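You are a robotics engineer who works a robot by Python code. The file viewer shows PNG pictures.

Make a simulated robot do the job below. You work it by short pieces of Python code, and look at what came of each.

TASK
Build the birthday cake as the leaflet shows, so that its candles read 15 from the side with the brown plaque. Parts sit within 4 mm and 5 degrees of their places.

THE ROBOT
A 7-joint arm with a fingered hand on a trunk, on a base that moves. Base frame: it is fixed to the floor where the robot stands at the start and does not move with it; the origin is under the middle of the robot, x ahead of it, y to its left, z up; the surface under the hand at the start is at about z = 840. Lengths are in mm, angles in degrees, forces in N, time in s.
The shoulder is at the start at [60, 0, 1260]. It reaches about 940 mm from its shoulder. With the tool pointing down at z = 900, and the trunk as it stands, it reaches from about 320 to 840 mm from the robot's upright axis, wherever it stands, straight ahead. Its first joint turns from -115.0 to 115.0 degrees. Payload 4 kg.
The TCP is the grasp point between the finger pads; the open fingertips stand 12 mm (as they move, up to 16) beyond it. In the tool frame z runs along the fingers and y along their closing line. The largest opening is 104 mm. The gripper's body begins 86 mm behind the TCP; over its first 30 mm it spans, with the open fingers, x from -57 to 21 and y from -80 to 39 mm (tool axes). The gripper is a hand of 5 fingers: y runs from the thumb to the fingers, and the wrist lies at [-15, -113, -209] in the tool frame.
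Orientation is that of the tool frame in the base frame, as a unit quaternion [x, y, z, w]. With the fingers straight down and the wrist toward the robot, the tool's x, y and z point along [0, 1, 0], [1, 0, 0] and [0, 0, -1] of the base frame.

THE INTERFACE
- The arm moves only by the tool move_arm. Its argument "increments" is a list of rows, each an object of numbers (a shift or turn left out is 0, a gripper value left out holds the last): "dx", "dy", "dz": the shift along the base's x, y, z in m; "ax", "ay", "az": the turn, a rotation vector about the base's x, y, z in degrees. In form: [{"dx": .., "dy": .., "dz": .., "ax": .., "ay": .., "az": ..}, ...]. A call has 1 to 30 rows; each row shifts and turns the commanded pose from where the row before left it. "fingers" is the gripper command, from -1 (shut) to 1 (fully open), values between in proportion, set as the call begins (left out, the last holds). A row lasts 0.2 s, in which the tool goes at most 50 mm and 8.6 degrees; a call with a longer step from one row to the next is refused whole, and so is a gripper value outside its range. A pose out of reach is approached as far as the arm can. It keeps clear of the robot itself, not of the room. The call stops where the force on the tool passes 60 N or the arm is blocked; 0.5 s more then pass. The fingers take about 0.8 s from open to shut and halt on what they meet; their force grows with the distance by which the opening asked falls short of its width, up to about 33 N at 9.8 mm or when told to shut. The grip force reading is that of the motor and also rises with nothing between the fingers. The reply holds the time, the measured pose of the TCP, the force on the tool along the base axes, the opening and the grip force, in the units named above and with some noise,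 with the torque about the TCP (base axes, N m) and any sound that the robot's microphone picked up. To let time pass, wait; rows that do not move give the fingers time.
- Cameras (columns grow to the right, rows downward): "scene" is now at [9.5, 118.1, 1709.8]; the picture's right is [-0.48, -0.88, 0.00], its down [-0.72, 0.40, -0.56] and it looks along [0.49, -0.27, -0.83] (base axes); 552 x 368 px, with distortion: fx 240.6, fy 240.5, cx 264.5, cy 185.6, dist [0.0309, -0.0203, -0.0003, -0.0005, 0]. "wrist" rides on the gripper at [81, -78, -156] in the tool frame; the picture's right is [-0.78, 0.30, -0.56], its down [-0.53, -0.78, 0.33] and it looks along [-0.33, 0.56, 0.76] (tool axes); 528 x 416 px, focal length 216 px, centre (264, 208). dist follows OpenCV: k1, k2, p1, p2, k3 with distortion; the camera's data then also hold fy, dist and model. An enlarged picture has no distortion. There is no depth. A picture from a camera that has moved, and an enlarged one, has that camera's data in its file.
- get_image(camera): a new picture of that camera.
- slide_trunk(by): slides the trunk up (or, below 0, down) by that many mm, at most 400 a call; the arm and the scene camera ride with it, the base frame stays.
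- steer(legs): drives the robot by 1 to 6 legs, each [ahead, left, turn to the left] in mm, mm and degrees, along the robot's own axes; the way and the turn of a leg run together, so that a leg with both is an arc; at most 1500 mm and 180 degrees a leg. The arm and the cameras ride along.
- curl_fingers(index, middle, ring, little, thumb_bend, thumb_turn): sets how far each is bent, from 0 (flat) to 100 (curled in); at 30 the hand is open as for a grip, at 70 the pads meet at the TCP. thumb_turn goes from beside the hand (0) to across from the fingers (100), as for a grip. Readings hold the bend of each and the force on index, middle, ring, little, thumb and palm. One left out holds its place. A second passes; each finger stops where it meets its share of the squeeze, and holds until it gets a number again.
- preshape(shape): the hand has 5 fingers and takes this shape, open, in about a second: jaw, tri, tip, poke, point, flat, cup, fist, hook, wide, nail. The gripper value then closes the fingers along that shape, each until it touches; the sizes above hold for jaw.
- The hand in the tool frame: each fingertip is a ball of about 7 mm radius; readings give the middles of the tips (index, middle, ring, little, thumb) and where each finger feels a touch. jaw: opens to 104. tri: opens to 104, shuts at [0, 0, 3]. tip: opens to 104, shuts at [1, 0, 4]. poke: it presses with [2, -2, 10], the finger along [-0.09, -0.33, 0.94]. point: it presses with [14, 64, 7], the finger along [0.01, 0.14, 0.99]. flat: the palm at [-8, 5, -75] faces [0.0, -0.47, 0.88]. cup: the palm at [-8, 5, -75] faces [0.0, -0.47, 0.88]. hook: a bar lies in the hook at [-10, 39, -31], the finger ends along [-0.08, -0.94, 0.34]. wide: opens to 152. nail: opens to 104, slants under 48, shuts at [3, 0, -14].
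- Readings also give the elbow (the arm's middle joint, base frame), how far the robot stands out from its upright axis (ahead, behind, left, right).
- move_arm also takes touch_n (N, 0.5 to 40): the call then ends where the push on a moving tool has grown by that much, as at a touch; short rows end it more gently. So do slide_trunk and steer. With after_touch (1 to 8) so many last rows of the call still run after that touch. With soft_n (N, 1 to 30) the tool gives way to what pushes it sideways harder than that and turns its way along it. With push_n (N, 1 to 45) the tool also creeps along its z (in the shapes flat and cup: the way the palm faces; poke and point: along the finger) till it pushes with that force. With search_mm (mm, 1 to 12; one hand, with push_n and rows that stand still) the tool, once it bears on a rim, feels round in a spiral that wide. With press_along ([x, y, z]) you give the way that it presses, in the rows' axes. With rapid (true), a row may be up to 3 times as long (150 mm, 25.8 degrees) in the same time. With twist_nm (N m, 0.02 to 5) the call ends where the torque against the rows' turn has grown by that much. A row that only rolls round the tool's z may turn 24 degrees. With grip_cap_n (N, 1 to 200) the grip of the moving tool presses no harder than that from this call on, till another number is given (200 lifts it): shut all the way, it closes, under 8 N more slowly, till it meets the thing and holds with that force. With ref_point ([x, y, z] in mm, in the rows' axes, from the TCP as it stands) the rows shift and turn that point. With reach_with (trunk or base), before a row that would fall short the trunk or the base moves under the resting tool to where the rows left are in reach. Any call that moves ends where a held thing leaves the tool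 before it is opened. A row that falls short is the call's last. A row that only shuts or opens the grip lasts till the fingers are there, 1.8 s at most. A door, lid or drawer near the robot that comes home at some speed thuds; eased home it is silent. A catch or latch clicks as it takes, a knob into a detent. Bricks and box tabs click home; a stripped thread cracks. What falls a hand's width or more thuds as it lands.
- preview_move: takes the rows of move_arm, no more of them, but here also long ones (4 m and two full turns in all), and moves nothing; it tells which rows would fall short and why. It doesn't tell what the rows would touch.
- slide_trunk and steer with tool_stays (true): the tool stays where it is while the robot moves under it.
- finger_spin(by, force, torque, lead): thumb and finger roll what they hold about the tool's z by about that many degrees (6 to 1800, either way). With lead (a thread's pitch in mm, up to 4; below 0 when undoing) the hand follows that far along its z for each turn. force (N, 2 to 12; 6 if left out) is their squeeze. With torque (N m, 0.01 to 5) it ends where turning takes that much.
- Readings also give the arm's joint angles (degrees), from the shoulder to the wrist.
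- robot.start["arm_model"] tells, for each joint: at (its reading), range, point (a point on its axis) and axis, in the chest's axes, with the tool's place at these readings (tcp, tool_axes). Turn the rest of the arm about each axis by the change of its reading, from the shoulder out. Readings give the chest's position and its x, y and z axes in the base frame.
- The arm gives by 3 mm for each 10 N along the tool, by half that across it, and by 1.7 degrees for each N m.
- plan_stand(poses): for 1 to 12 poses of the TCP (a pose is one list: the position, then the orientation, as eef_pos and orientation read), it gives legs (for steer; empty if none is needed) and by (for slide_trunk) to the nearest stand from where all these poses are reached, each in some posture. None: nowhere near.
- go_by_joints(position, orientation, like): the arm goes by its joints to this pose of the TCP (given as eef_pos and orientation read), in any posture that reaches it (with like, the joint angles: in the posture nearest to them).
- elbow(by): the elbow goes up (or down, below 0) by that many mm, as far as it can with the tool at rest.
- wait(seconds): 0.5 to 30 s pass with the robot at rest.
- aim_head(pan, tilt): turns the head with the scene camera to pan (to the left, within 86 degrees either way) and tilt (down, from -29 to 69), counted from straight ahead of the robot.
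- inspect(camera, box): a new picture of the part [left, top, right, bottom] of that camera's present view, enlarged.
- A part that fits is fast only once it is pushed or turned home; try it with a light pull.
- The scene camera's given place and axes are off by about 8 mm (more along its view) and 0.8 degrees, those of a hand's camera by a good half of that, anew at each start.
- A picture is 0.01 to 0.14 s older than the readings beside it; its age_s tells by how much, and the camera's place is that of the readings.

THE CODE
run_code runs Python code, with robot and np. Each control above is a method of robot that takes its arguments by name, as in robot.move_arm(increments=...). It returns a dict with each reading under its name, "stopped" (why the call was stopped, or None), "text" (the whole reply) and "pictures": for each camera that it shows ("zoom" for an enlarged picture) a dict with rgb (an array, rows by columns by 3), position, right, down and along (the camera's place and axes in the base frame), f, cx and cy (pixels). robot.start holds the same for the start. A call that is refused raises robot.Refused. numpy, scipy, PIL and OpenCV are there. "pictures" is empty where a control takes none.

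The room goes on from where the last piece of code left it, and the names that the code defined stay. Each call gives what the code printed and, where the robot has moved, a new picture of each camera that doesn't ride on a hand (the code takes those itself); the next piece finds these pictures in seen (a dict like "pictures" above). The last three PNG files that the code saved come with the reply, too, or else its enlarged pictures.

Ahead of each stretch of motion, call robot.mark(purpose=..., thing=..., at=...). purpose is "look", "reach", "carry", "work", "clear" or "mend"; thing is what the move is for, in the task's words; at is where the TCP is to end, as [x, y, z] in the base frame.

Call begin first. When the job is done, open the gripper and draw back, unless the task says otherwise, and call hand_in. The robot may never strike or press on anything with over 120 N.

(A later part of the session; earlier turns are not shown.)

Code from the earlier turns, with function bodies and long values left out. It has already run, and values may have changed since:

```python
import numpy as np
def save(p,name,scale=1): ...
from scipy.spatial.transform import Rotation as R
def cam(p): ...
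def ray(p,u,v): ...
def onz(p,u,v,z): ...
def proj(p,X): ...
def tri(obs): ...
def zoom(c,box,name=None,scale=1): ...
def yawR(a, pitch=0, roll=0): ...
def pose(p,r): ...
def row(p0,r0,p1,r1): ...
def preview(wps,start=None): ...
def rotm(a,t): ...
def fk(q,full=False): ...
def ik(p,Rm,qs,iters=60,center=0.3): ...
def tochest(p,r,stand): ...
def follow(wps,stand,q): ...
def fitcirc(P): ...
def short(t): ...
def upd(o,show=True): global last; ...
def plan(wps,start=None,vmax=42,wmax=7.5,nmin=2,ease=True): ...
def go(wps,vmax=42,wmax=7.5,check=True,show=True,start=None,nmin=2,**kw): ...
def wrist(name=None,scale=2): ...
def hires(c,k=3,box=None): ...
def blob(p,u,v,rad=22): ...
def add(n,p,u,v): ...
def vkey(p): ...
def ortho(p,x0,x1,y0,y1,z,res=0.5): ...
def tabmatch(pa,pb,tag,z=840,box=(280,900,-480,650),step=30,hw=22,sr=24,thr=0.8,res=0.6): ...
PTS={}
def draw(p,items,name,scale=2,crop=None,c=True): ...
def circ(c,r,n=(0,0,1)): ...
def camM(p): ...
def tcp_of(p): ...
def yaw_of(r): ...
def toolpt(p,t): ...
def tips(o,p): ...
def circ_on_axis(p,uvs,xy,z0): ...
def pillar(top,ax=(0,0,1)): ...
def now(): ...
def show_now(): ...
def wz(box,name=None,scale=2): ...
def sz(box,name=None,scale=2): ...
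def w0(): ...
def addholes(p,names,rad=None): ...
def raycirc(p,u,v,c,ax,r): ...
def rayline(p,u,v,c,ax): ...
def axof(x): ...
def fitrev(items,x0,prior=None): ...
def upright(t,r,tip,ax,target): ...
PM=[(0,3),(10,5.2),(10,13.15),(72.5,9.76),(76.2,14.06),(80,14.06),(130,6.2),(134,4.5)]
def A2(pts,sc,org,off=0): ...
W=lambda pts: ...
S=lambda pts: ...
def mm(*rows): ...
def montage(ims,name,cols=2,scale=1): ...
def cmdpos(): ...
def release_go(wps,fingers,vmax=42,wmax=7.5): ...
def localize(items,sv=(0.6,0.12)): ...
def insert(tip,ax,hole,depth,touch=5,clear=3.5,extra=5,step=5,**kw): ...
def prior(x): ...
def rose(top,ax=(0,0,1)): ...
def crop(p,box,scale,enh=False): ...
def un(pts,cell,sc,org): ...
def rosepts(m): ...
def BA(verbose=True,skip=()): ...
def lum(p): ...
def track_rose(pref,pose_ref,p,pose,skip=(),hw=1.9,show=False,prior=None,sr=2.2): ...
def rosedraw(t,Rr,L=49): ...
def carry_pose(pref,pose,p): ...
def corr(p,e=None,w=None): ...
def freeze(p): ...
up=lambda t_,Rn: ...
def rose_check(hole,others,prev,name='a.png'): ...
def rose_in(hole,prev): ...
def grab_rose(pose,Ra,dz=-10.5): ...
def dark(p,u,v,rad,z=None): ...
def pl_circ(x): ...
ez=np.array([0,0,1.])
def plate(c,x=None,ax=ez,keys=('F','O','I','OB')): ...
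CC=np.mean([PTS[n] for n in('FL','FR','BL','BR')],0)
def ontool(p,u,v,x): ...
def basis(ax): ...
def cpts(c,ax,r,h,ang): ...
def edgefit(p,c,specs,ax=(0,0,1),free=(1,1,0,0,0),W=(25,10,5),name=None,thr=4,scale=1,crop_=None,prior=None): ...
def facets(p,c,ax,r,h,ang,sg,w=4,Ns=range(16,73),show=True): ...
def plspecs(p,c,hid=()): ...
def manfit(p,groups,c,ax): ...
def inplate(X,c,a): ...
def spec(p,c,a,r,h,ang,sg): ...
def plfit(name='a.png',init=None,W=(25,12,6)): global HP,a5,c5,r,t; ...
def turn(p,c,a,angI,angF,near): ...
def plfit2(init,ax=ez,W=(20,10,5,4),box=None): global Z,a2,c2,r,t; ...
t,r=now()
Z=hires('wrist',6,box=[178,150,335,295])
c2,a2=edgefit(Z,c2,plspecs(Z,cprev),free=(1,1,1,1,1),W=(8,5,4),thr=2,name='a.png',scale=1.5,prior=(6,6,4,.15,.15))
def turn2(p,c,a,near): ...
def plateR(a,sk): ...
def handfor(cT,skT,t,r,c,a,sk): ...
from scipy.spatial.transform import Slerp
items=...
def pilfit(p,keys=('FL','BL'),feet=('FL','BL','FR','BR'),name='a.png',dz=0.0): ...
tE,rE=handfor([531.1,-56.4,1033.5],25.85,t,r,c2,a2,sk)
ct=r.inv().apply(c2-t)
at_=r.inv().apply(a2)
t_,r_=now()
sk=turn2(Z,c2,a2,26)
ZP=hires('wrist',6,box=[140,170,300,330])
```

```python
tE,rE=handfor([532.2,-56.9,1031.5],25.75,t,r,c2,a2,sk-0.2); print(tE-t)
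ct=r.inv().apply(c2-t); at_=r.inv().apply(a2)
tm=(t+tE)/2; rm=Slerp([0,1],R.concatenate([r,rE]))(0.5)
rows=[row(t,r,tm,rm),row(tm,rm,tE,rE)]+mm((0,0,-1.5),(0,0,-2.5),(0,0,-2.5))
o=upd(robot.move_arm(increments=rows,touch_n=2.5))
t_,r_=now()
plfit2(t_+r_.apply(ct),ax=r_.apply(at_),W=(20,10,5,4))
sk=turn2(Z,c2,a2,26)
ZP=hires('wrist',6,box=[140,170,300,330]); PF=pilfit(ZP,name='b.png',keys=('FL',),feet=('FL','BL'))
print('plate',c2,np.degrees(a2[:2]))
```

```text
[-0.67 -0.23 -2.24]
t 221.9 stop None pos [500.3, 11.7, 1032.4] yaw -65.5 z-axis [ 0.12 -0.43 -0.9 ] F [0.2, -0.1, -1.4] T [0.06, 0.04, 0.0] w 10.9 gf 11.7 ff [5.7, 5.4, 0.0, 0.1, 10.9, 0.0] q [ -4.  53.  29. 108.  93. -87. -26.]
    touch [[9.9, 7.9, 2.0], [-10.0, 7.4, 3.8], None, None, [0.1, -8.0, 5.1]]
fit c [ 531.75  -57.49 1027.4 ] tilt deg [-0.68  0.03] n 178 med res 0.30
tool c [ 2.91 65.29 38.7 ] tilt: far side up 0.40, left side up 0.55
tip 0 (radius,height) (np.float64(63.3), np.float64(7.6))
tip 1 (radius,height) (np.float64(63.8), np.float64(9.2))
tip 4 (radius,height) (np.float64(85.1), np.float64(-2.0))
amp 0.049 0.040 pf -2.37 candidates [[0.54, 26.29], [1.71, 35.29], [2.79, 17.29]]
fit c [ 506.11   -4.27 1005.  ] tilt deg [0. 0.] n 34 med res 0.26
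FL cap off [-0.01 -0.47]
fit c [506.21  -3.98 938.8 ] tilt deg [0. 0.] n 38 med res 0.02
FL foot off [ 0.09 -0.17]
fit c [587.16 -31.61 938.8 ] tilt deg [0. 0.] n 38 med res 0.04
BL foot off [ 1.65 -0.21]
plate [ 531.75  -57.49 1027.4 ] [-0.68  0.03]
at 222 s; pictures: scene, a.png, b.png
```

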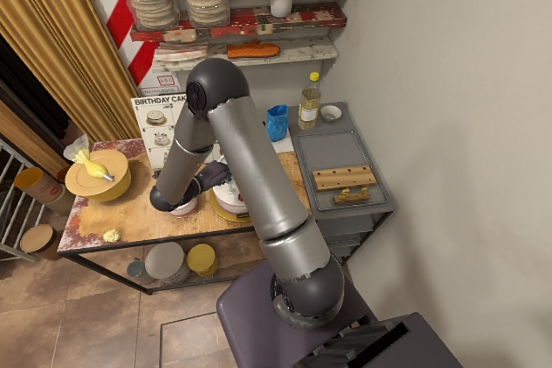

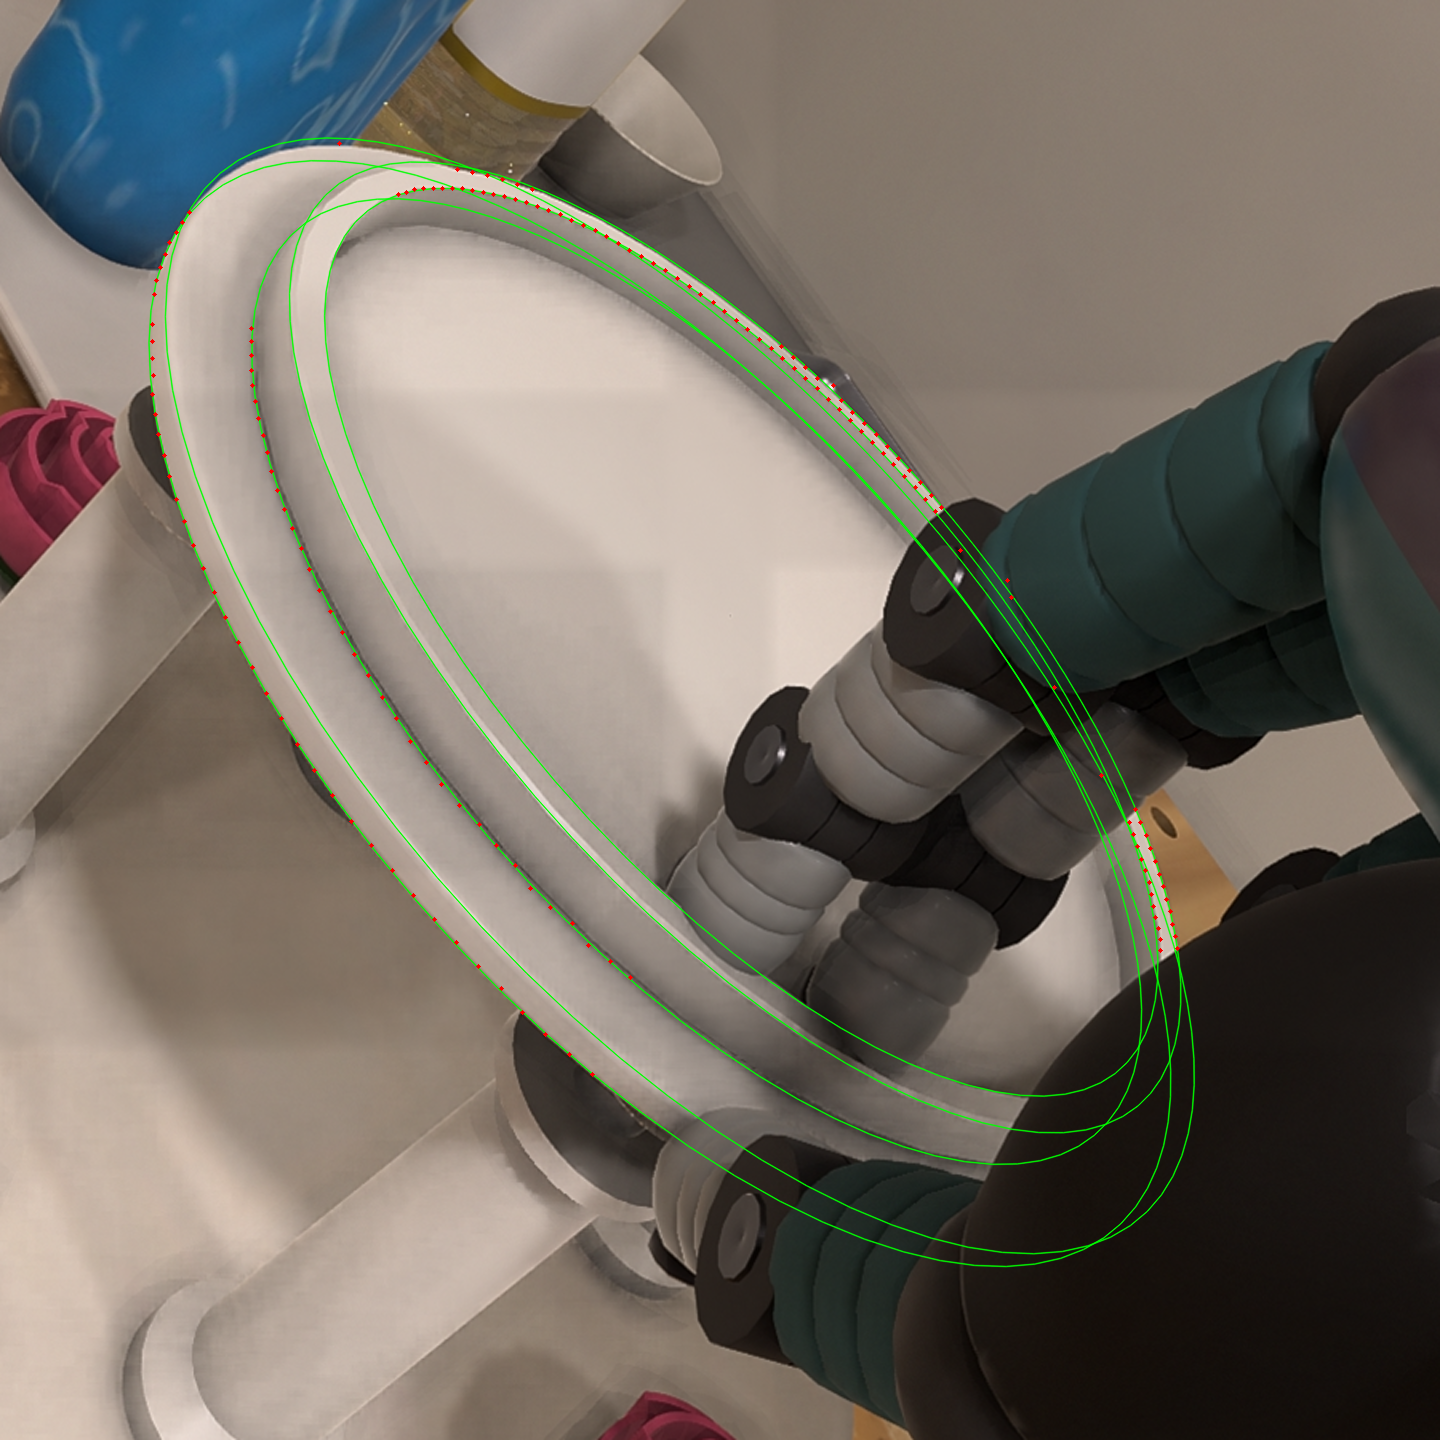

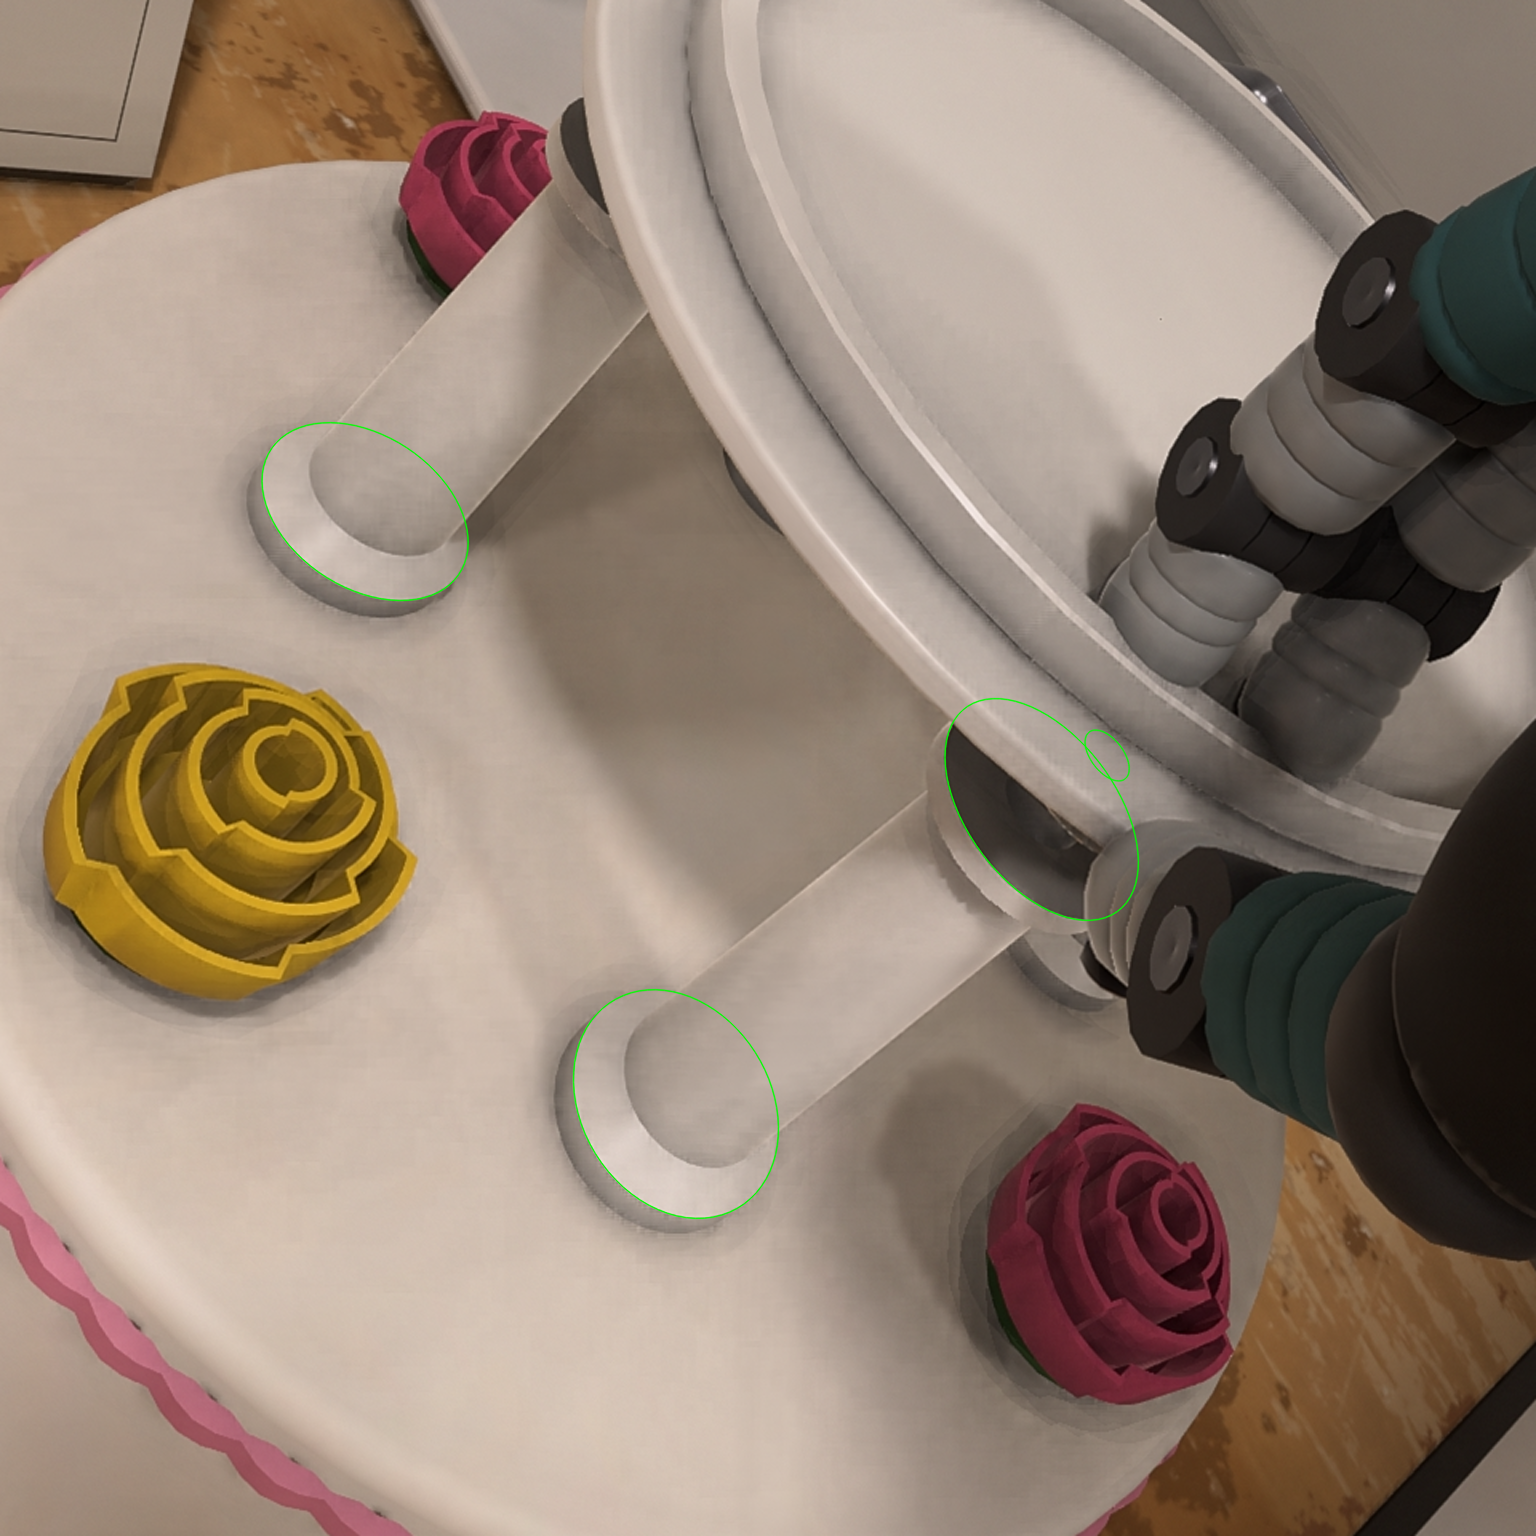

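```python
ct=r.inv().apply(c2-t); at_=r.inv().apply(a2)
o=upd(robot.move_arm(increments=mm((0.3,0,-2),(0.2,0,-2.5),(0,0,-2),(0,0,-1.5),(0,0,-1),(0,0,-1),(0,0,-1),(0,0,-1)),touch_n=2.0))
t_,r_=now()
plfit2(t_+r_.apply(ct),ax=r_.apply(at_),W=(20,10,5,4))
ZP=hires('wrist',6,box=[140,170,300,330]); PF=pilfit(ZP,name='b.png',keys=('FL',),feet=('FL','BL'))
print('plate',c2,np.degrees(a2[:2]))
```

```text
t 223.4 stop stopped in row 5: the force on the tool changed by as much as was asked; the commanded pose now lies on the row's line, as far along as the tool got pos [501.3, 12.8, 1026.1] yaw -65.5 z-axis [ 0.12 -0.43 -0.9 ] F [0.1, 0.4, 0.1] T [0.08, 0.05, -0.01] w 11.0 gf 12.3 ff [5.7, 5.7, 0.0, 0.0, 11.1, 0.0] q [ -4.  54.  29. 107.  92. -87. -26.]
    touch [[10.3, 8.6, 2.4], [-9.9, 7.6, 3.6], None, None, [0.4, -7.9, 5.5]]
fit c [ 531.65  -57.46 1020.78] tilt deg [-0.42  0.53] n 176 med res 0.34
tool c [ 2.49 65.54 38.1 ] tilt: far side up 0.68, left side up 0.06
tip 0 (radius,height) (np.float64(63.2), np.float64(7.3))
tip 1 (radius,height) (np.float64(63.7), np.float64(8.8))
tip 4 (radius,height) (np.float64(85.1), np.float64(-2.3))
fit c [ 506.38   -3.78 1005.  ] tilt deg [0. 0.] n 30 med res 0.65
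FL cap off [0.26 0.03]
fit c [506.09  -3.93 938.8 ] tilt deg [0. 0.] n 38 med res 0.24
FL foot off [-0.04 -0.13]
fit c [586.42 -31.09 938.8 ] tilt deg [0. 0.] n 38 med res 0.01
BL foot off [0.91 0.31]
plate [ 531.65  -57.46 1020.78] [-0.42  0.53]
at 223 s; pictures: scene, a.png, b.png
```

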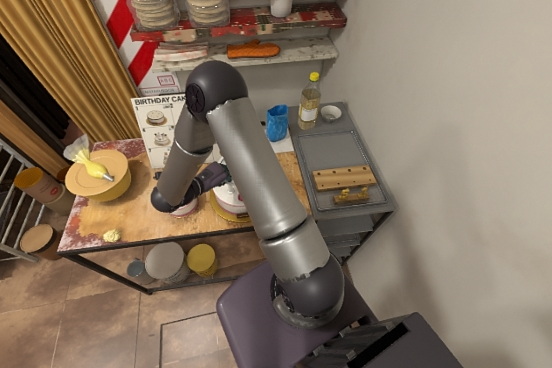

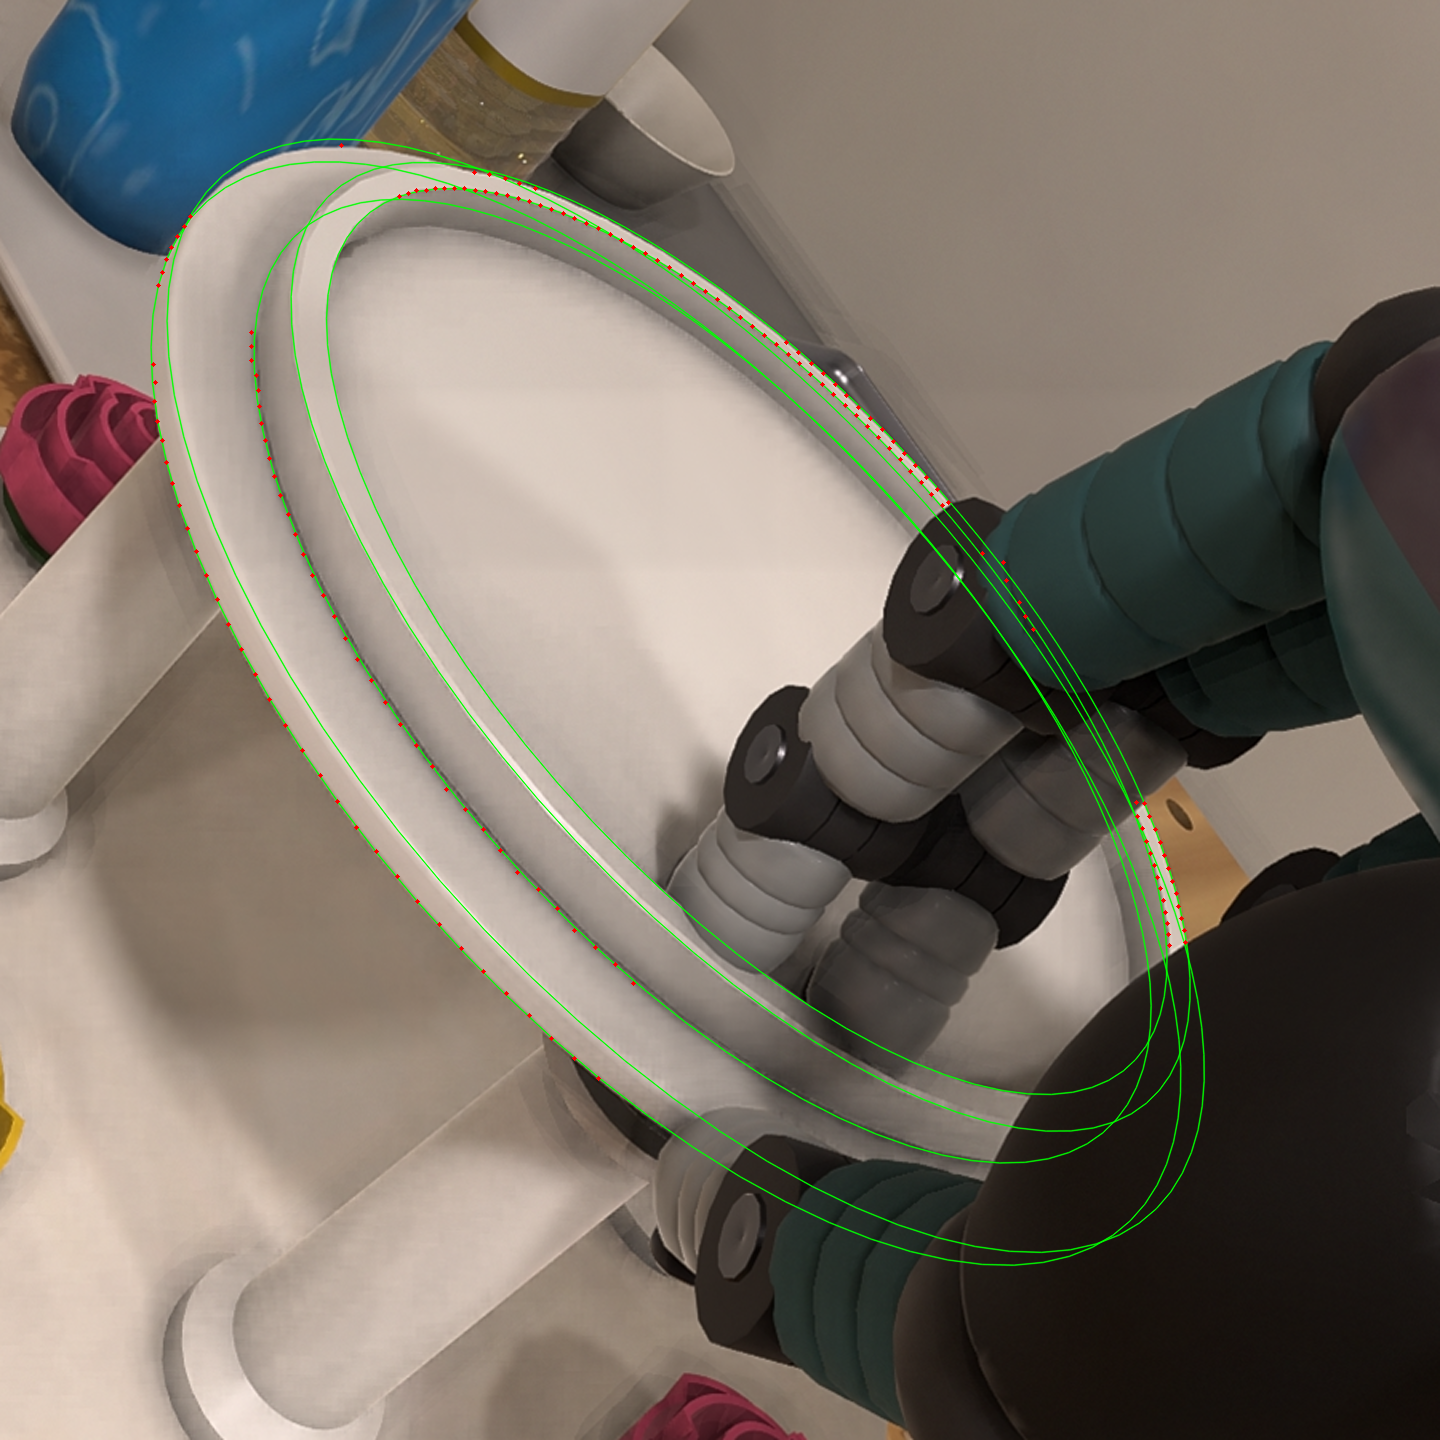

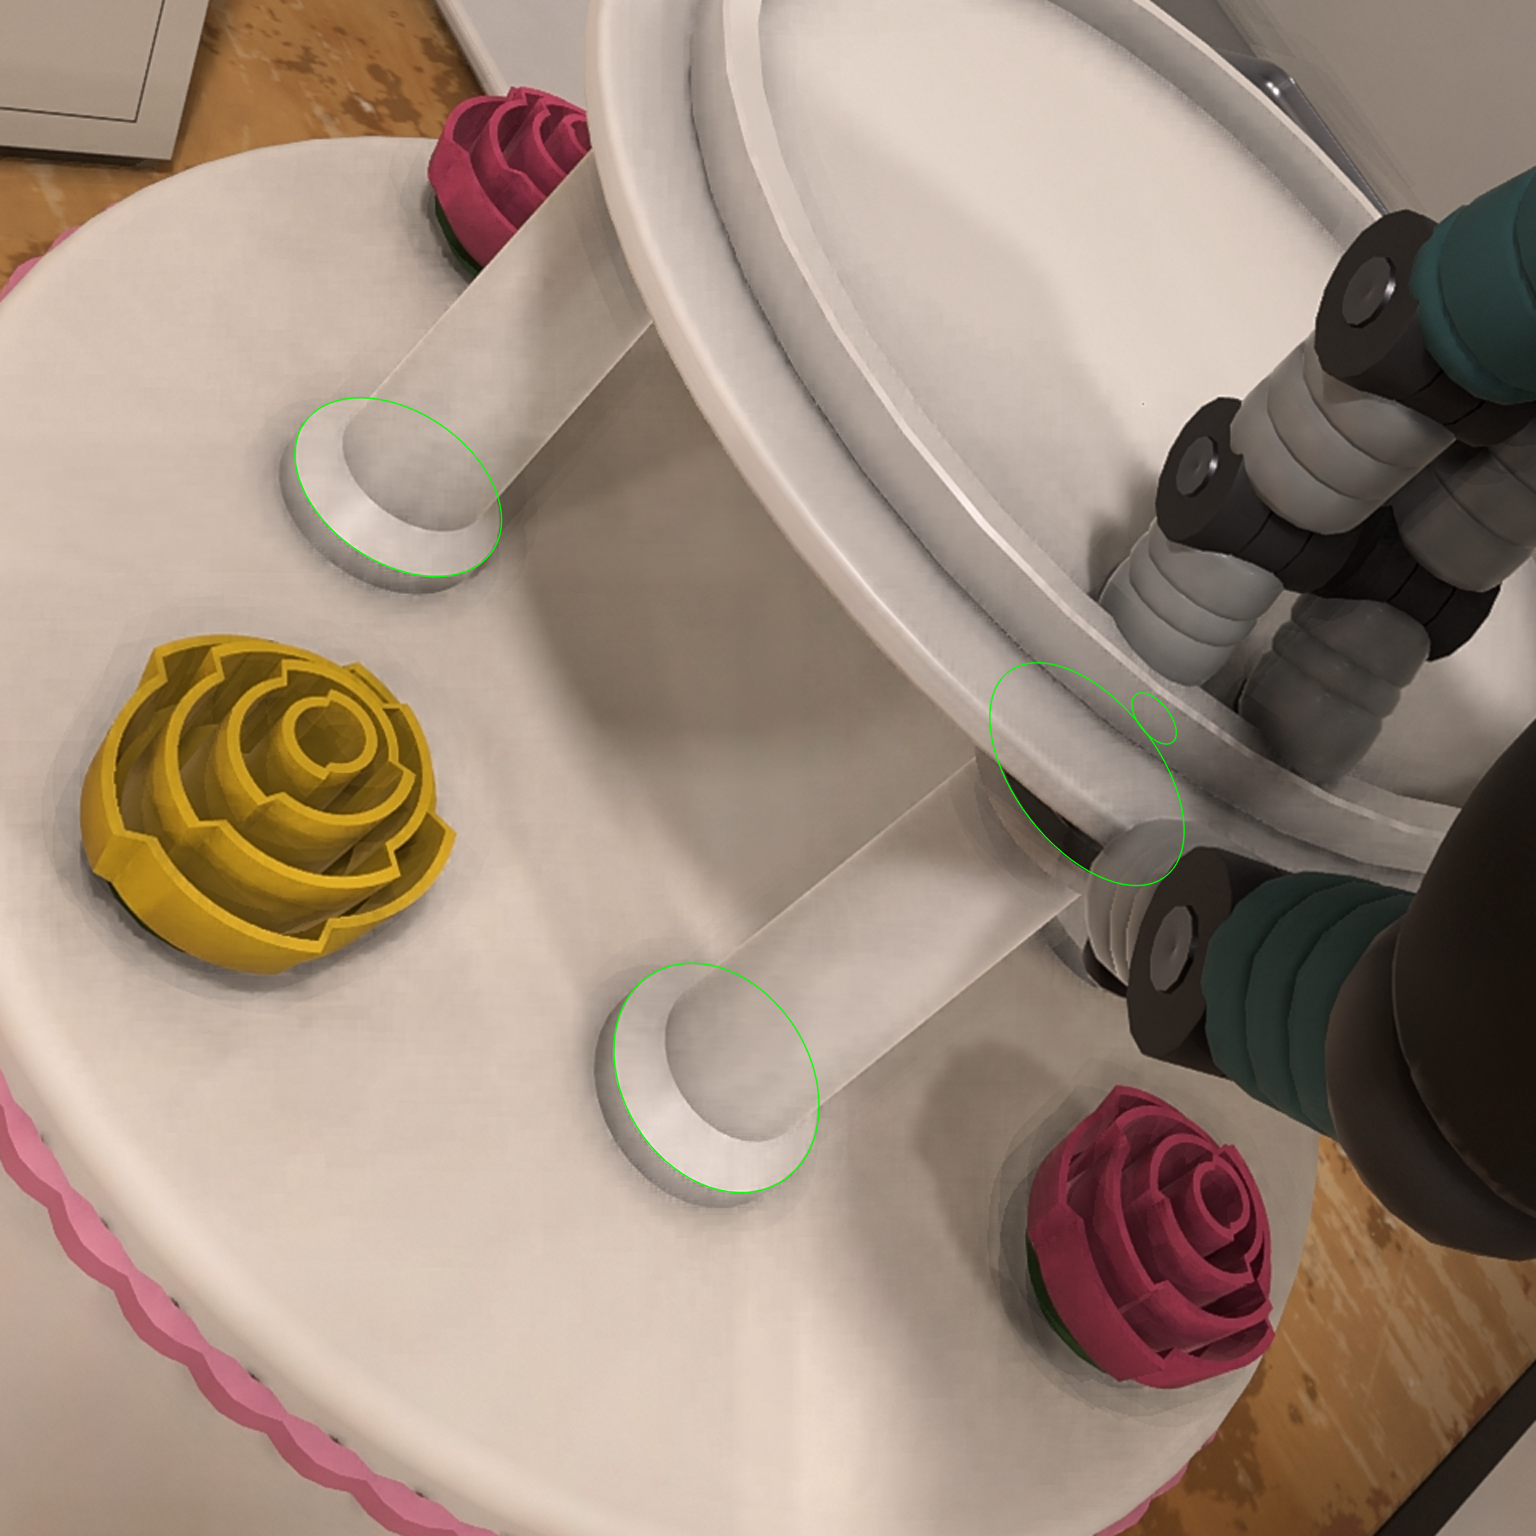

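```python
robot.mark(purpose='clear',thing='plate',at=[501,13,1026])
o=upd(robot.move_arm(increments=[dict()],fingers=40/52-1))
plfit2(c2,ax=ez,W=(12,6,4))
sk=turn2(Z,c2,a2,26)
ZP=hires('wrist',6,box=[140,170,300,330]); PF=pilfit(ZP,name='b.png',keys=('FL',),feet=('FL','BL'))
print('plate',c2,np.degrees(a2[:2]))
```

```text
t 225.1 stop None pos [501.3, 12.5, 1026.1] yaw -65.5 z-axis [ 0.12 -0.43 -0.9 ] F [0.6, -0.4, 0.4] T [0.01, 0.01, -0.02] w 39.3 gf 0.2 ff [0.0, 0.0, 0.0, 0.0, 0.1, 0.0] q [ -4.  54.  29. 107.  92. -87. -26.]
fit c [ 532.51  -58.21 1020.72] tilt deg [-0.03  0.11] n 188 med res 0.34
tool c [ 2.12 65.37 39.04] tilt: far side up 0.11, left side up -0.04
tip 0 (radius,height) (np.float64(50.5), np.float64(14.4))
tip 1 (radius,height) (np.float64(50.8), np.float64(15.4))
tip 4 (radius,height) (np.float64(99.3), np.float64(-8.4))
amp 0.086 0.022 pf -1.93 candidates [[0.52, 25.68], [1.73, 16.68], [2.77, 34.68]]
fit c [ 507.13   -4.86 1005.  ] tilt deg [0. 0.] n 41 med res 0.40
FL cap off [ 1.   -1.06]
fit c [506.96  -4.73 938.8 ] tilt deg [0. 0.] n 38 med res 0.23
FL foot off [ 0.84 -0.93]
fit c [586.95 -32.47 938.8 ] tilt deg [0. 0.] n 38 med res 0.13
BL foot off [ 1.44 -1.08]
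plate [ 532.51  -58.21 1020.72] [-0.03  0.11]
at 225 s; pictures: scene, a.png, b.png
```

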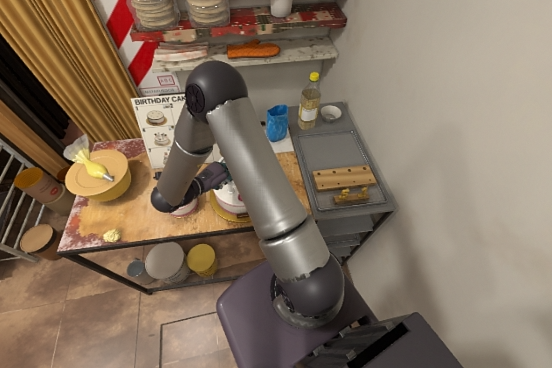

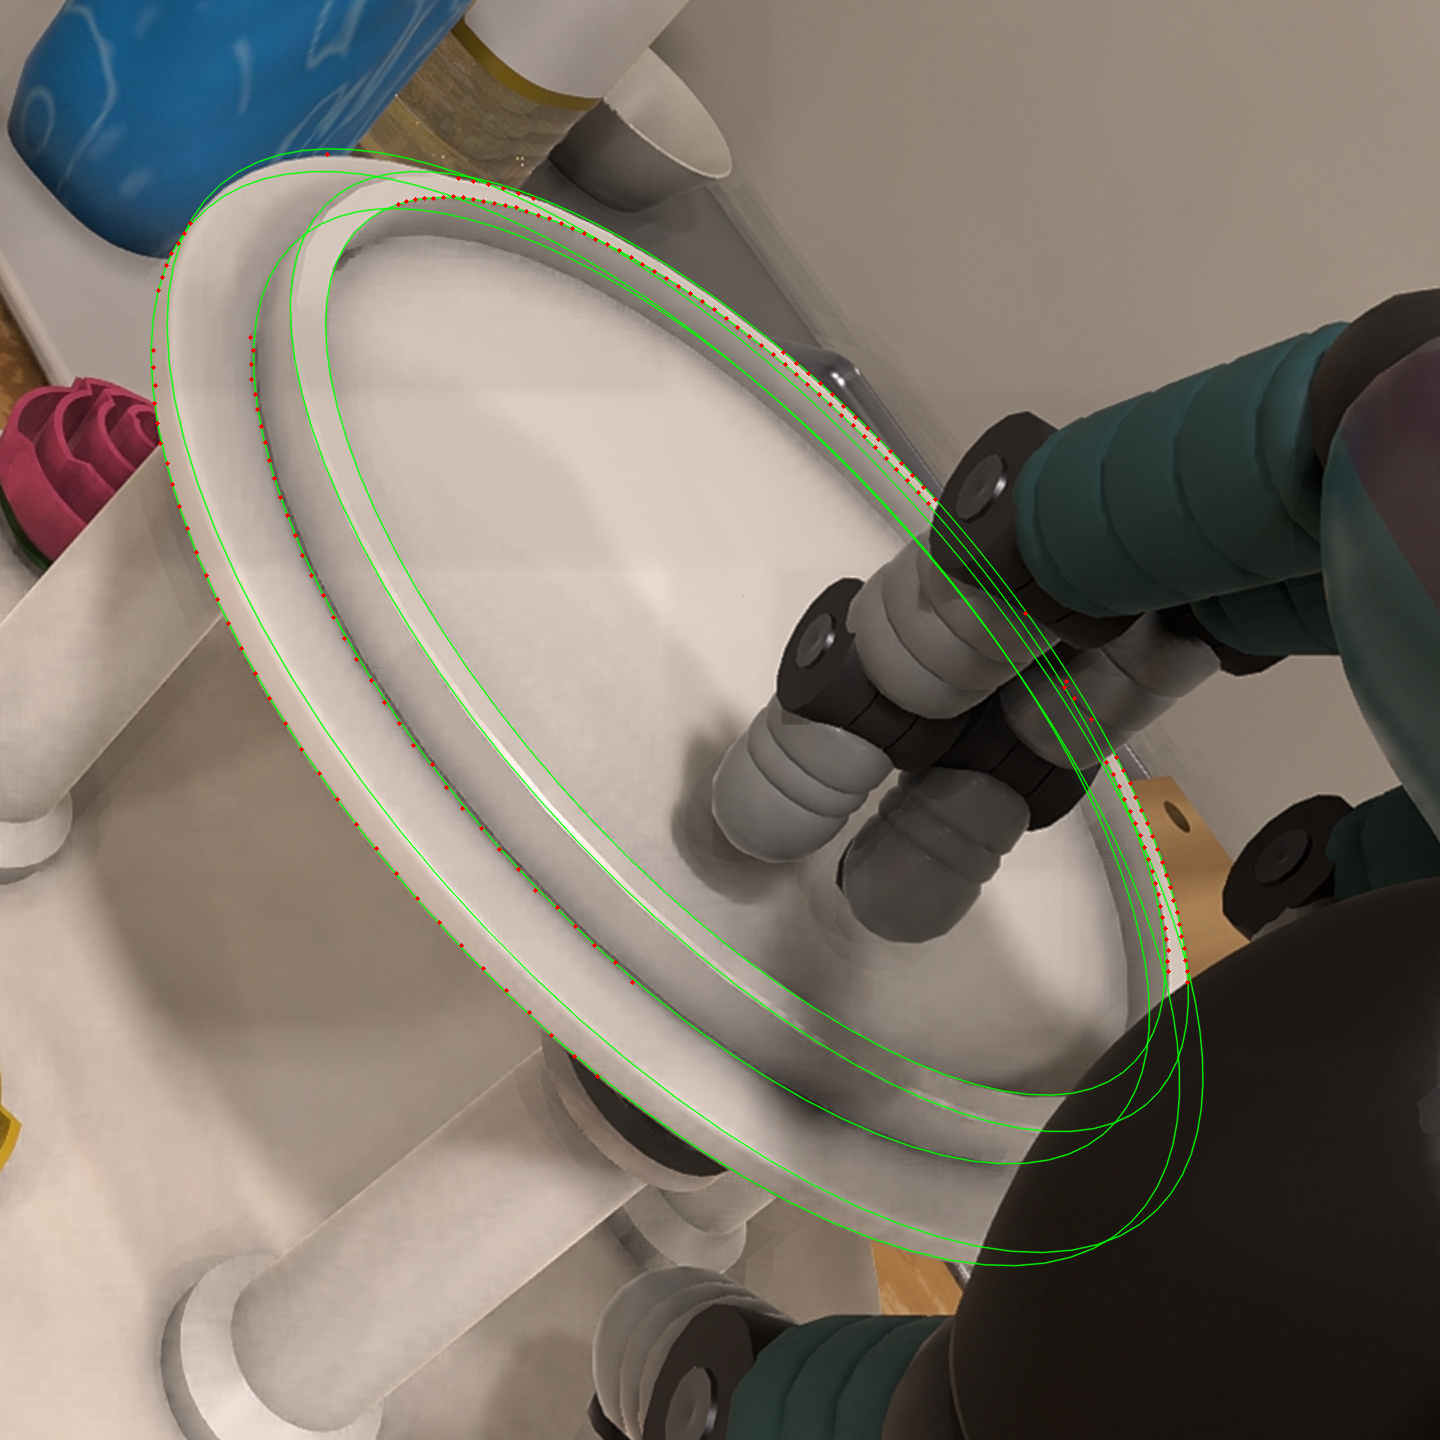

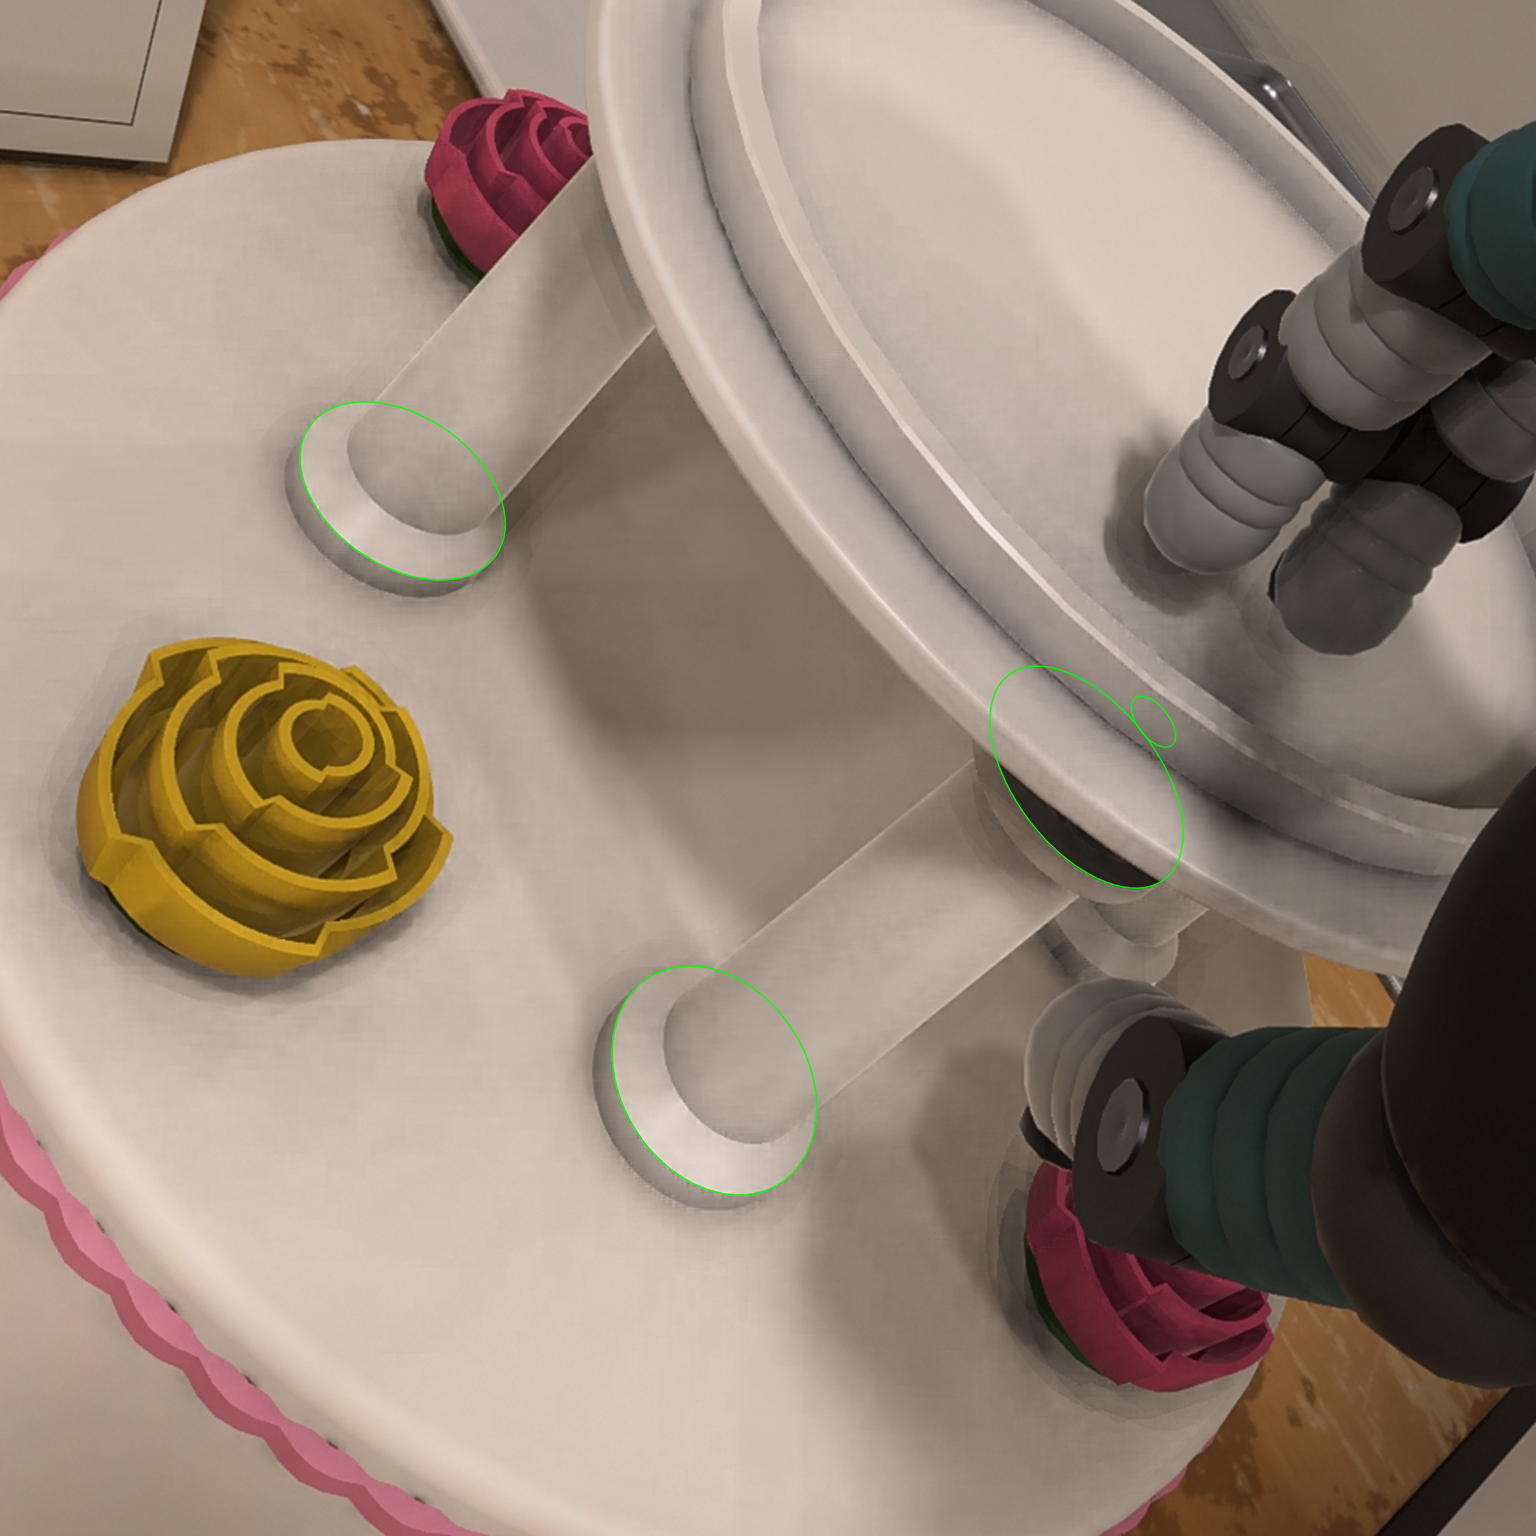

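```python
TC=np.array([606.8,180.8,910.7]); YT=8
Rt=yawR(YT)
robot.mark(purpose='reach',thing='top tier',at=[607,181,900])
_,r=now(); c=cmdpos()
hov=TC+[0,0,52]
print(preview([(c+[-3,8,32],r),(np.array([545,115,1062.]),yawR(-30,pitch=-12)),(hov,Rt),(TC-[0,0,12],Rt),(TC+[0,0,200],Rt),(np.r_[CC[:2],1110],yawR(YT-17)),(np.r_[CC[:2],1080],yawR(YT-17))],start=(c,r)))
o=go([(c+[-3,8,32],r),(np.array([545,115,1060.]),yawR(-30,pitch=-12)),(hov,Rt)],vmax=32,wmax=7,start=(c,r),fingers=0.2,grip_cap_n=200)
o=upd(robot.preshape(shape='wide')); print(o['fingertips'],o['bend'])
show_now()
HP=hires('wrist',3); save(HP,'a.png')
SZ=sz([150,150,290,245],'b.png',2.5)
```

```text
every row is in reach
fingertips at the last pose, as now bent (base frame): [[560.0, -53.0, 1076.0], [557.0, -70.0, 1076.0], [521.0, -81.0, 1137.0], [519.0, -92.0, 1142.0], [504.0, -53.0, 1077.0]]
t 228.7 stop None pos [606.6, 180.5, 962.6] yaw 8.3 z-axis [-0.  0. -1.] F [-0.1, 0.0, -0.1] T [-0.01, -0.01, 0.0] w 61.3 gf 0.0 ff [0.0, 0.0, 0.0, 0.0, 0.0, 0.1] q [  6.  59.  33.  96.  67. -27. -78.]
t 229.6 stop None pos [606.5, 180.8, 962.4] yaw 8.3 z-axis [-0.  0. -1.] F [0.7, 0.6, 0.7] T [-0.01, -0.01, 0.0] w 150.1 gf 0.1 ff [0.0, 0.0, 0.0, 0.1, 0.0, 0.0] q [  6.  59.  33.  96.  66. -27. -78.]
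[[6.2, 81.6, -14.4], [-11.3, 81.0, -12.4], [-28.2, 72.6, -11.1], [-46.3, 69.3, -28.1], [-0.9, -83.5, -13.9]] [15.0, 18.0, 21.0, 13.0, 0.0, 100.0]
now [605.96 179.73 961.47] yaw 8.24 tilt [-0.09  0.08]
at 230 s; pictures: scene, a.png, b.png
```

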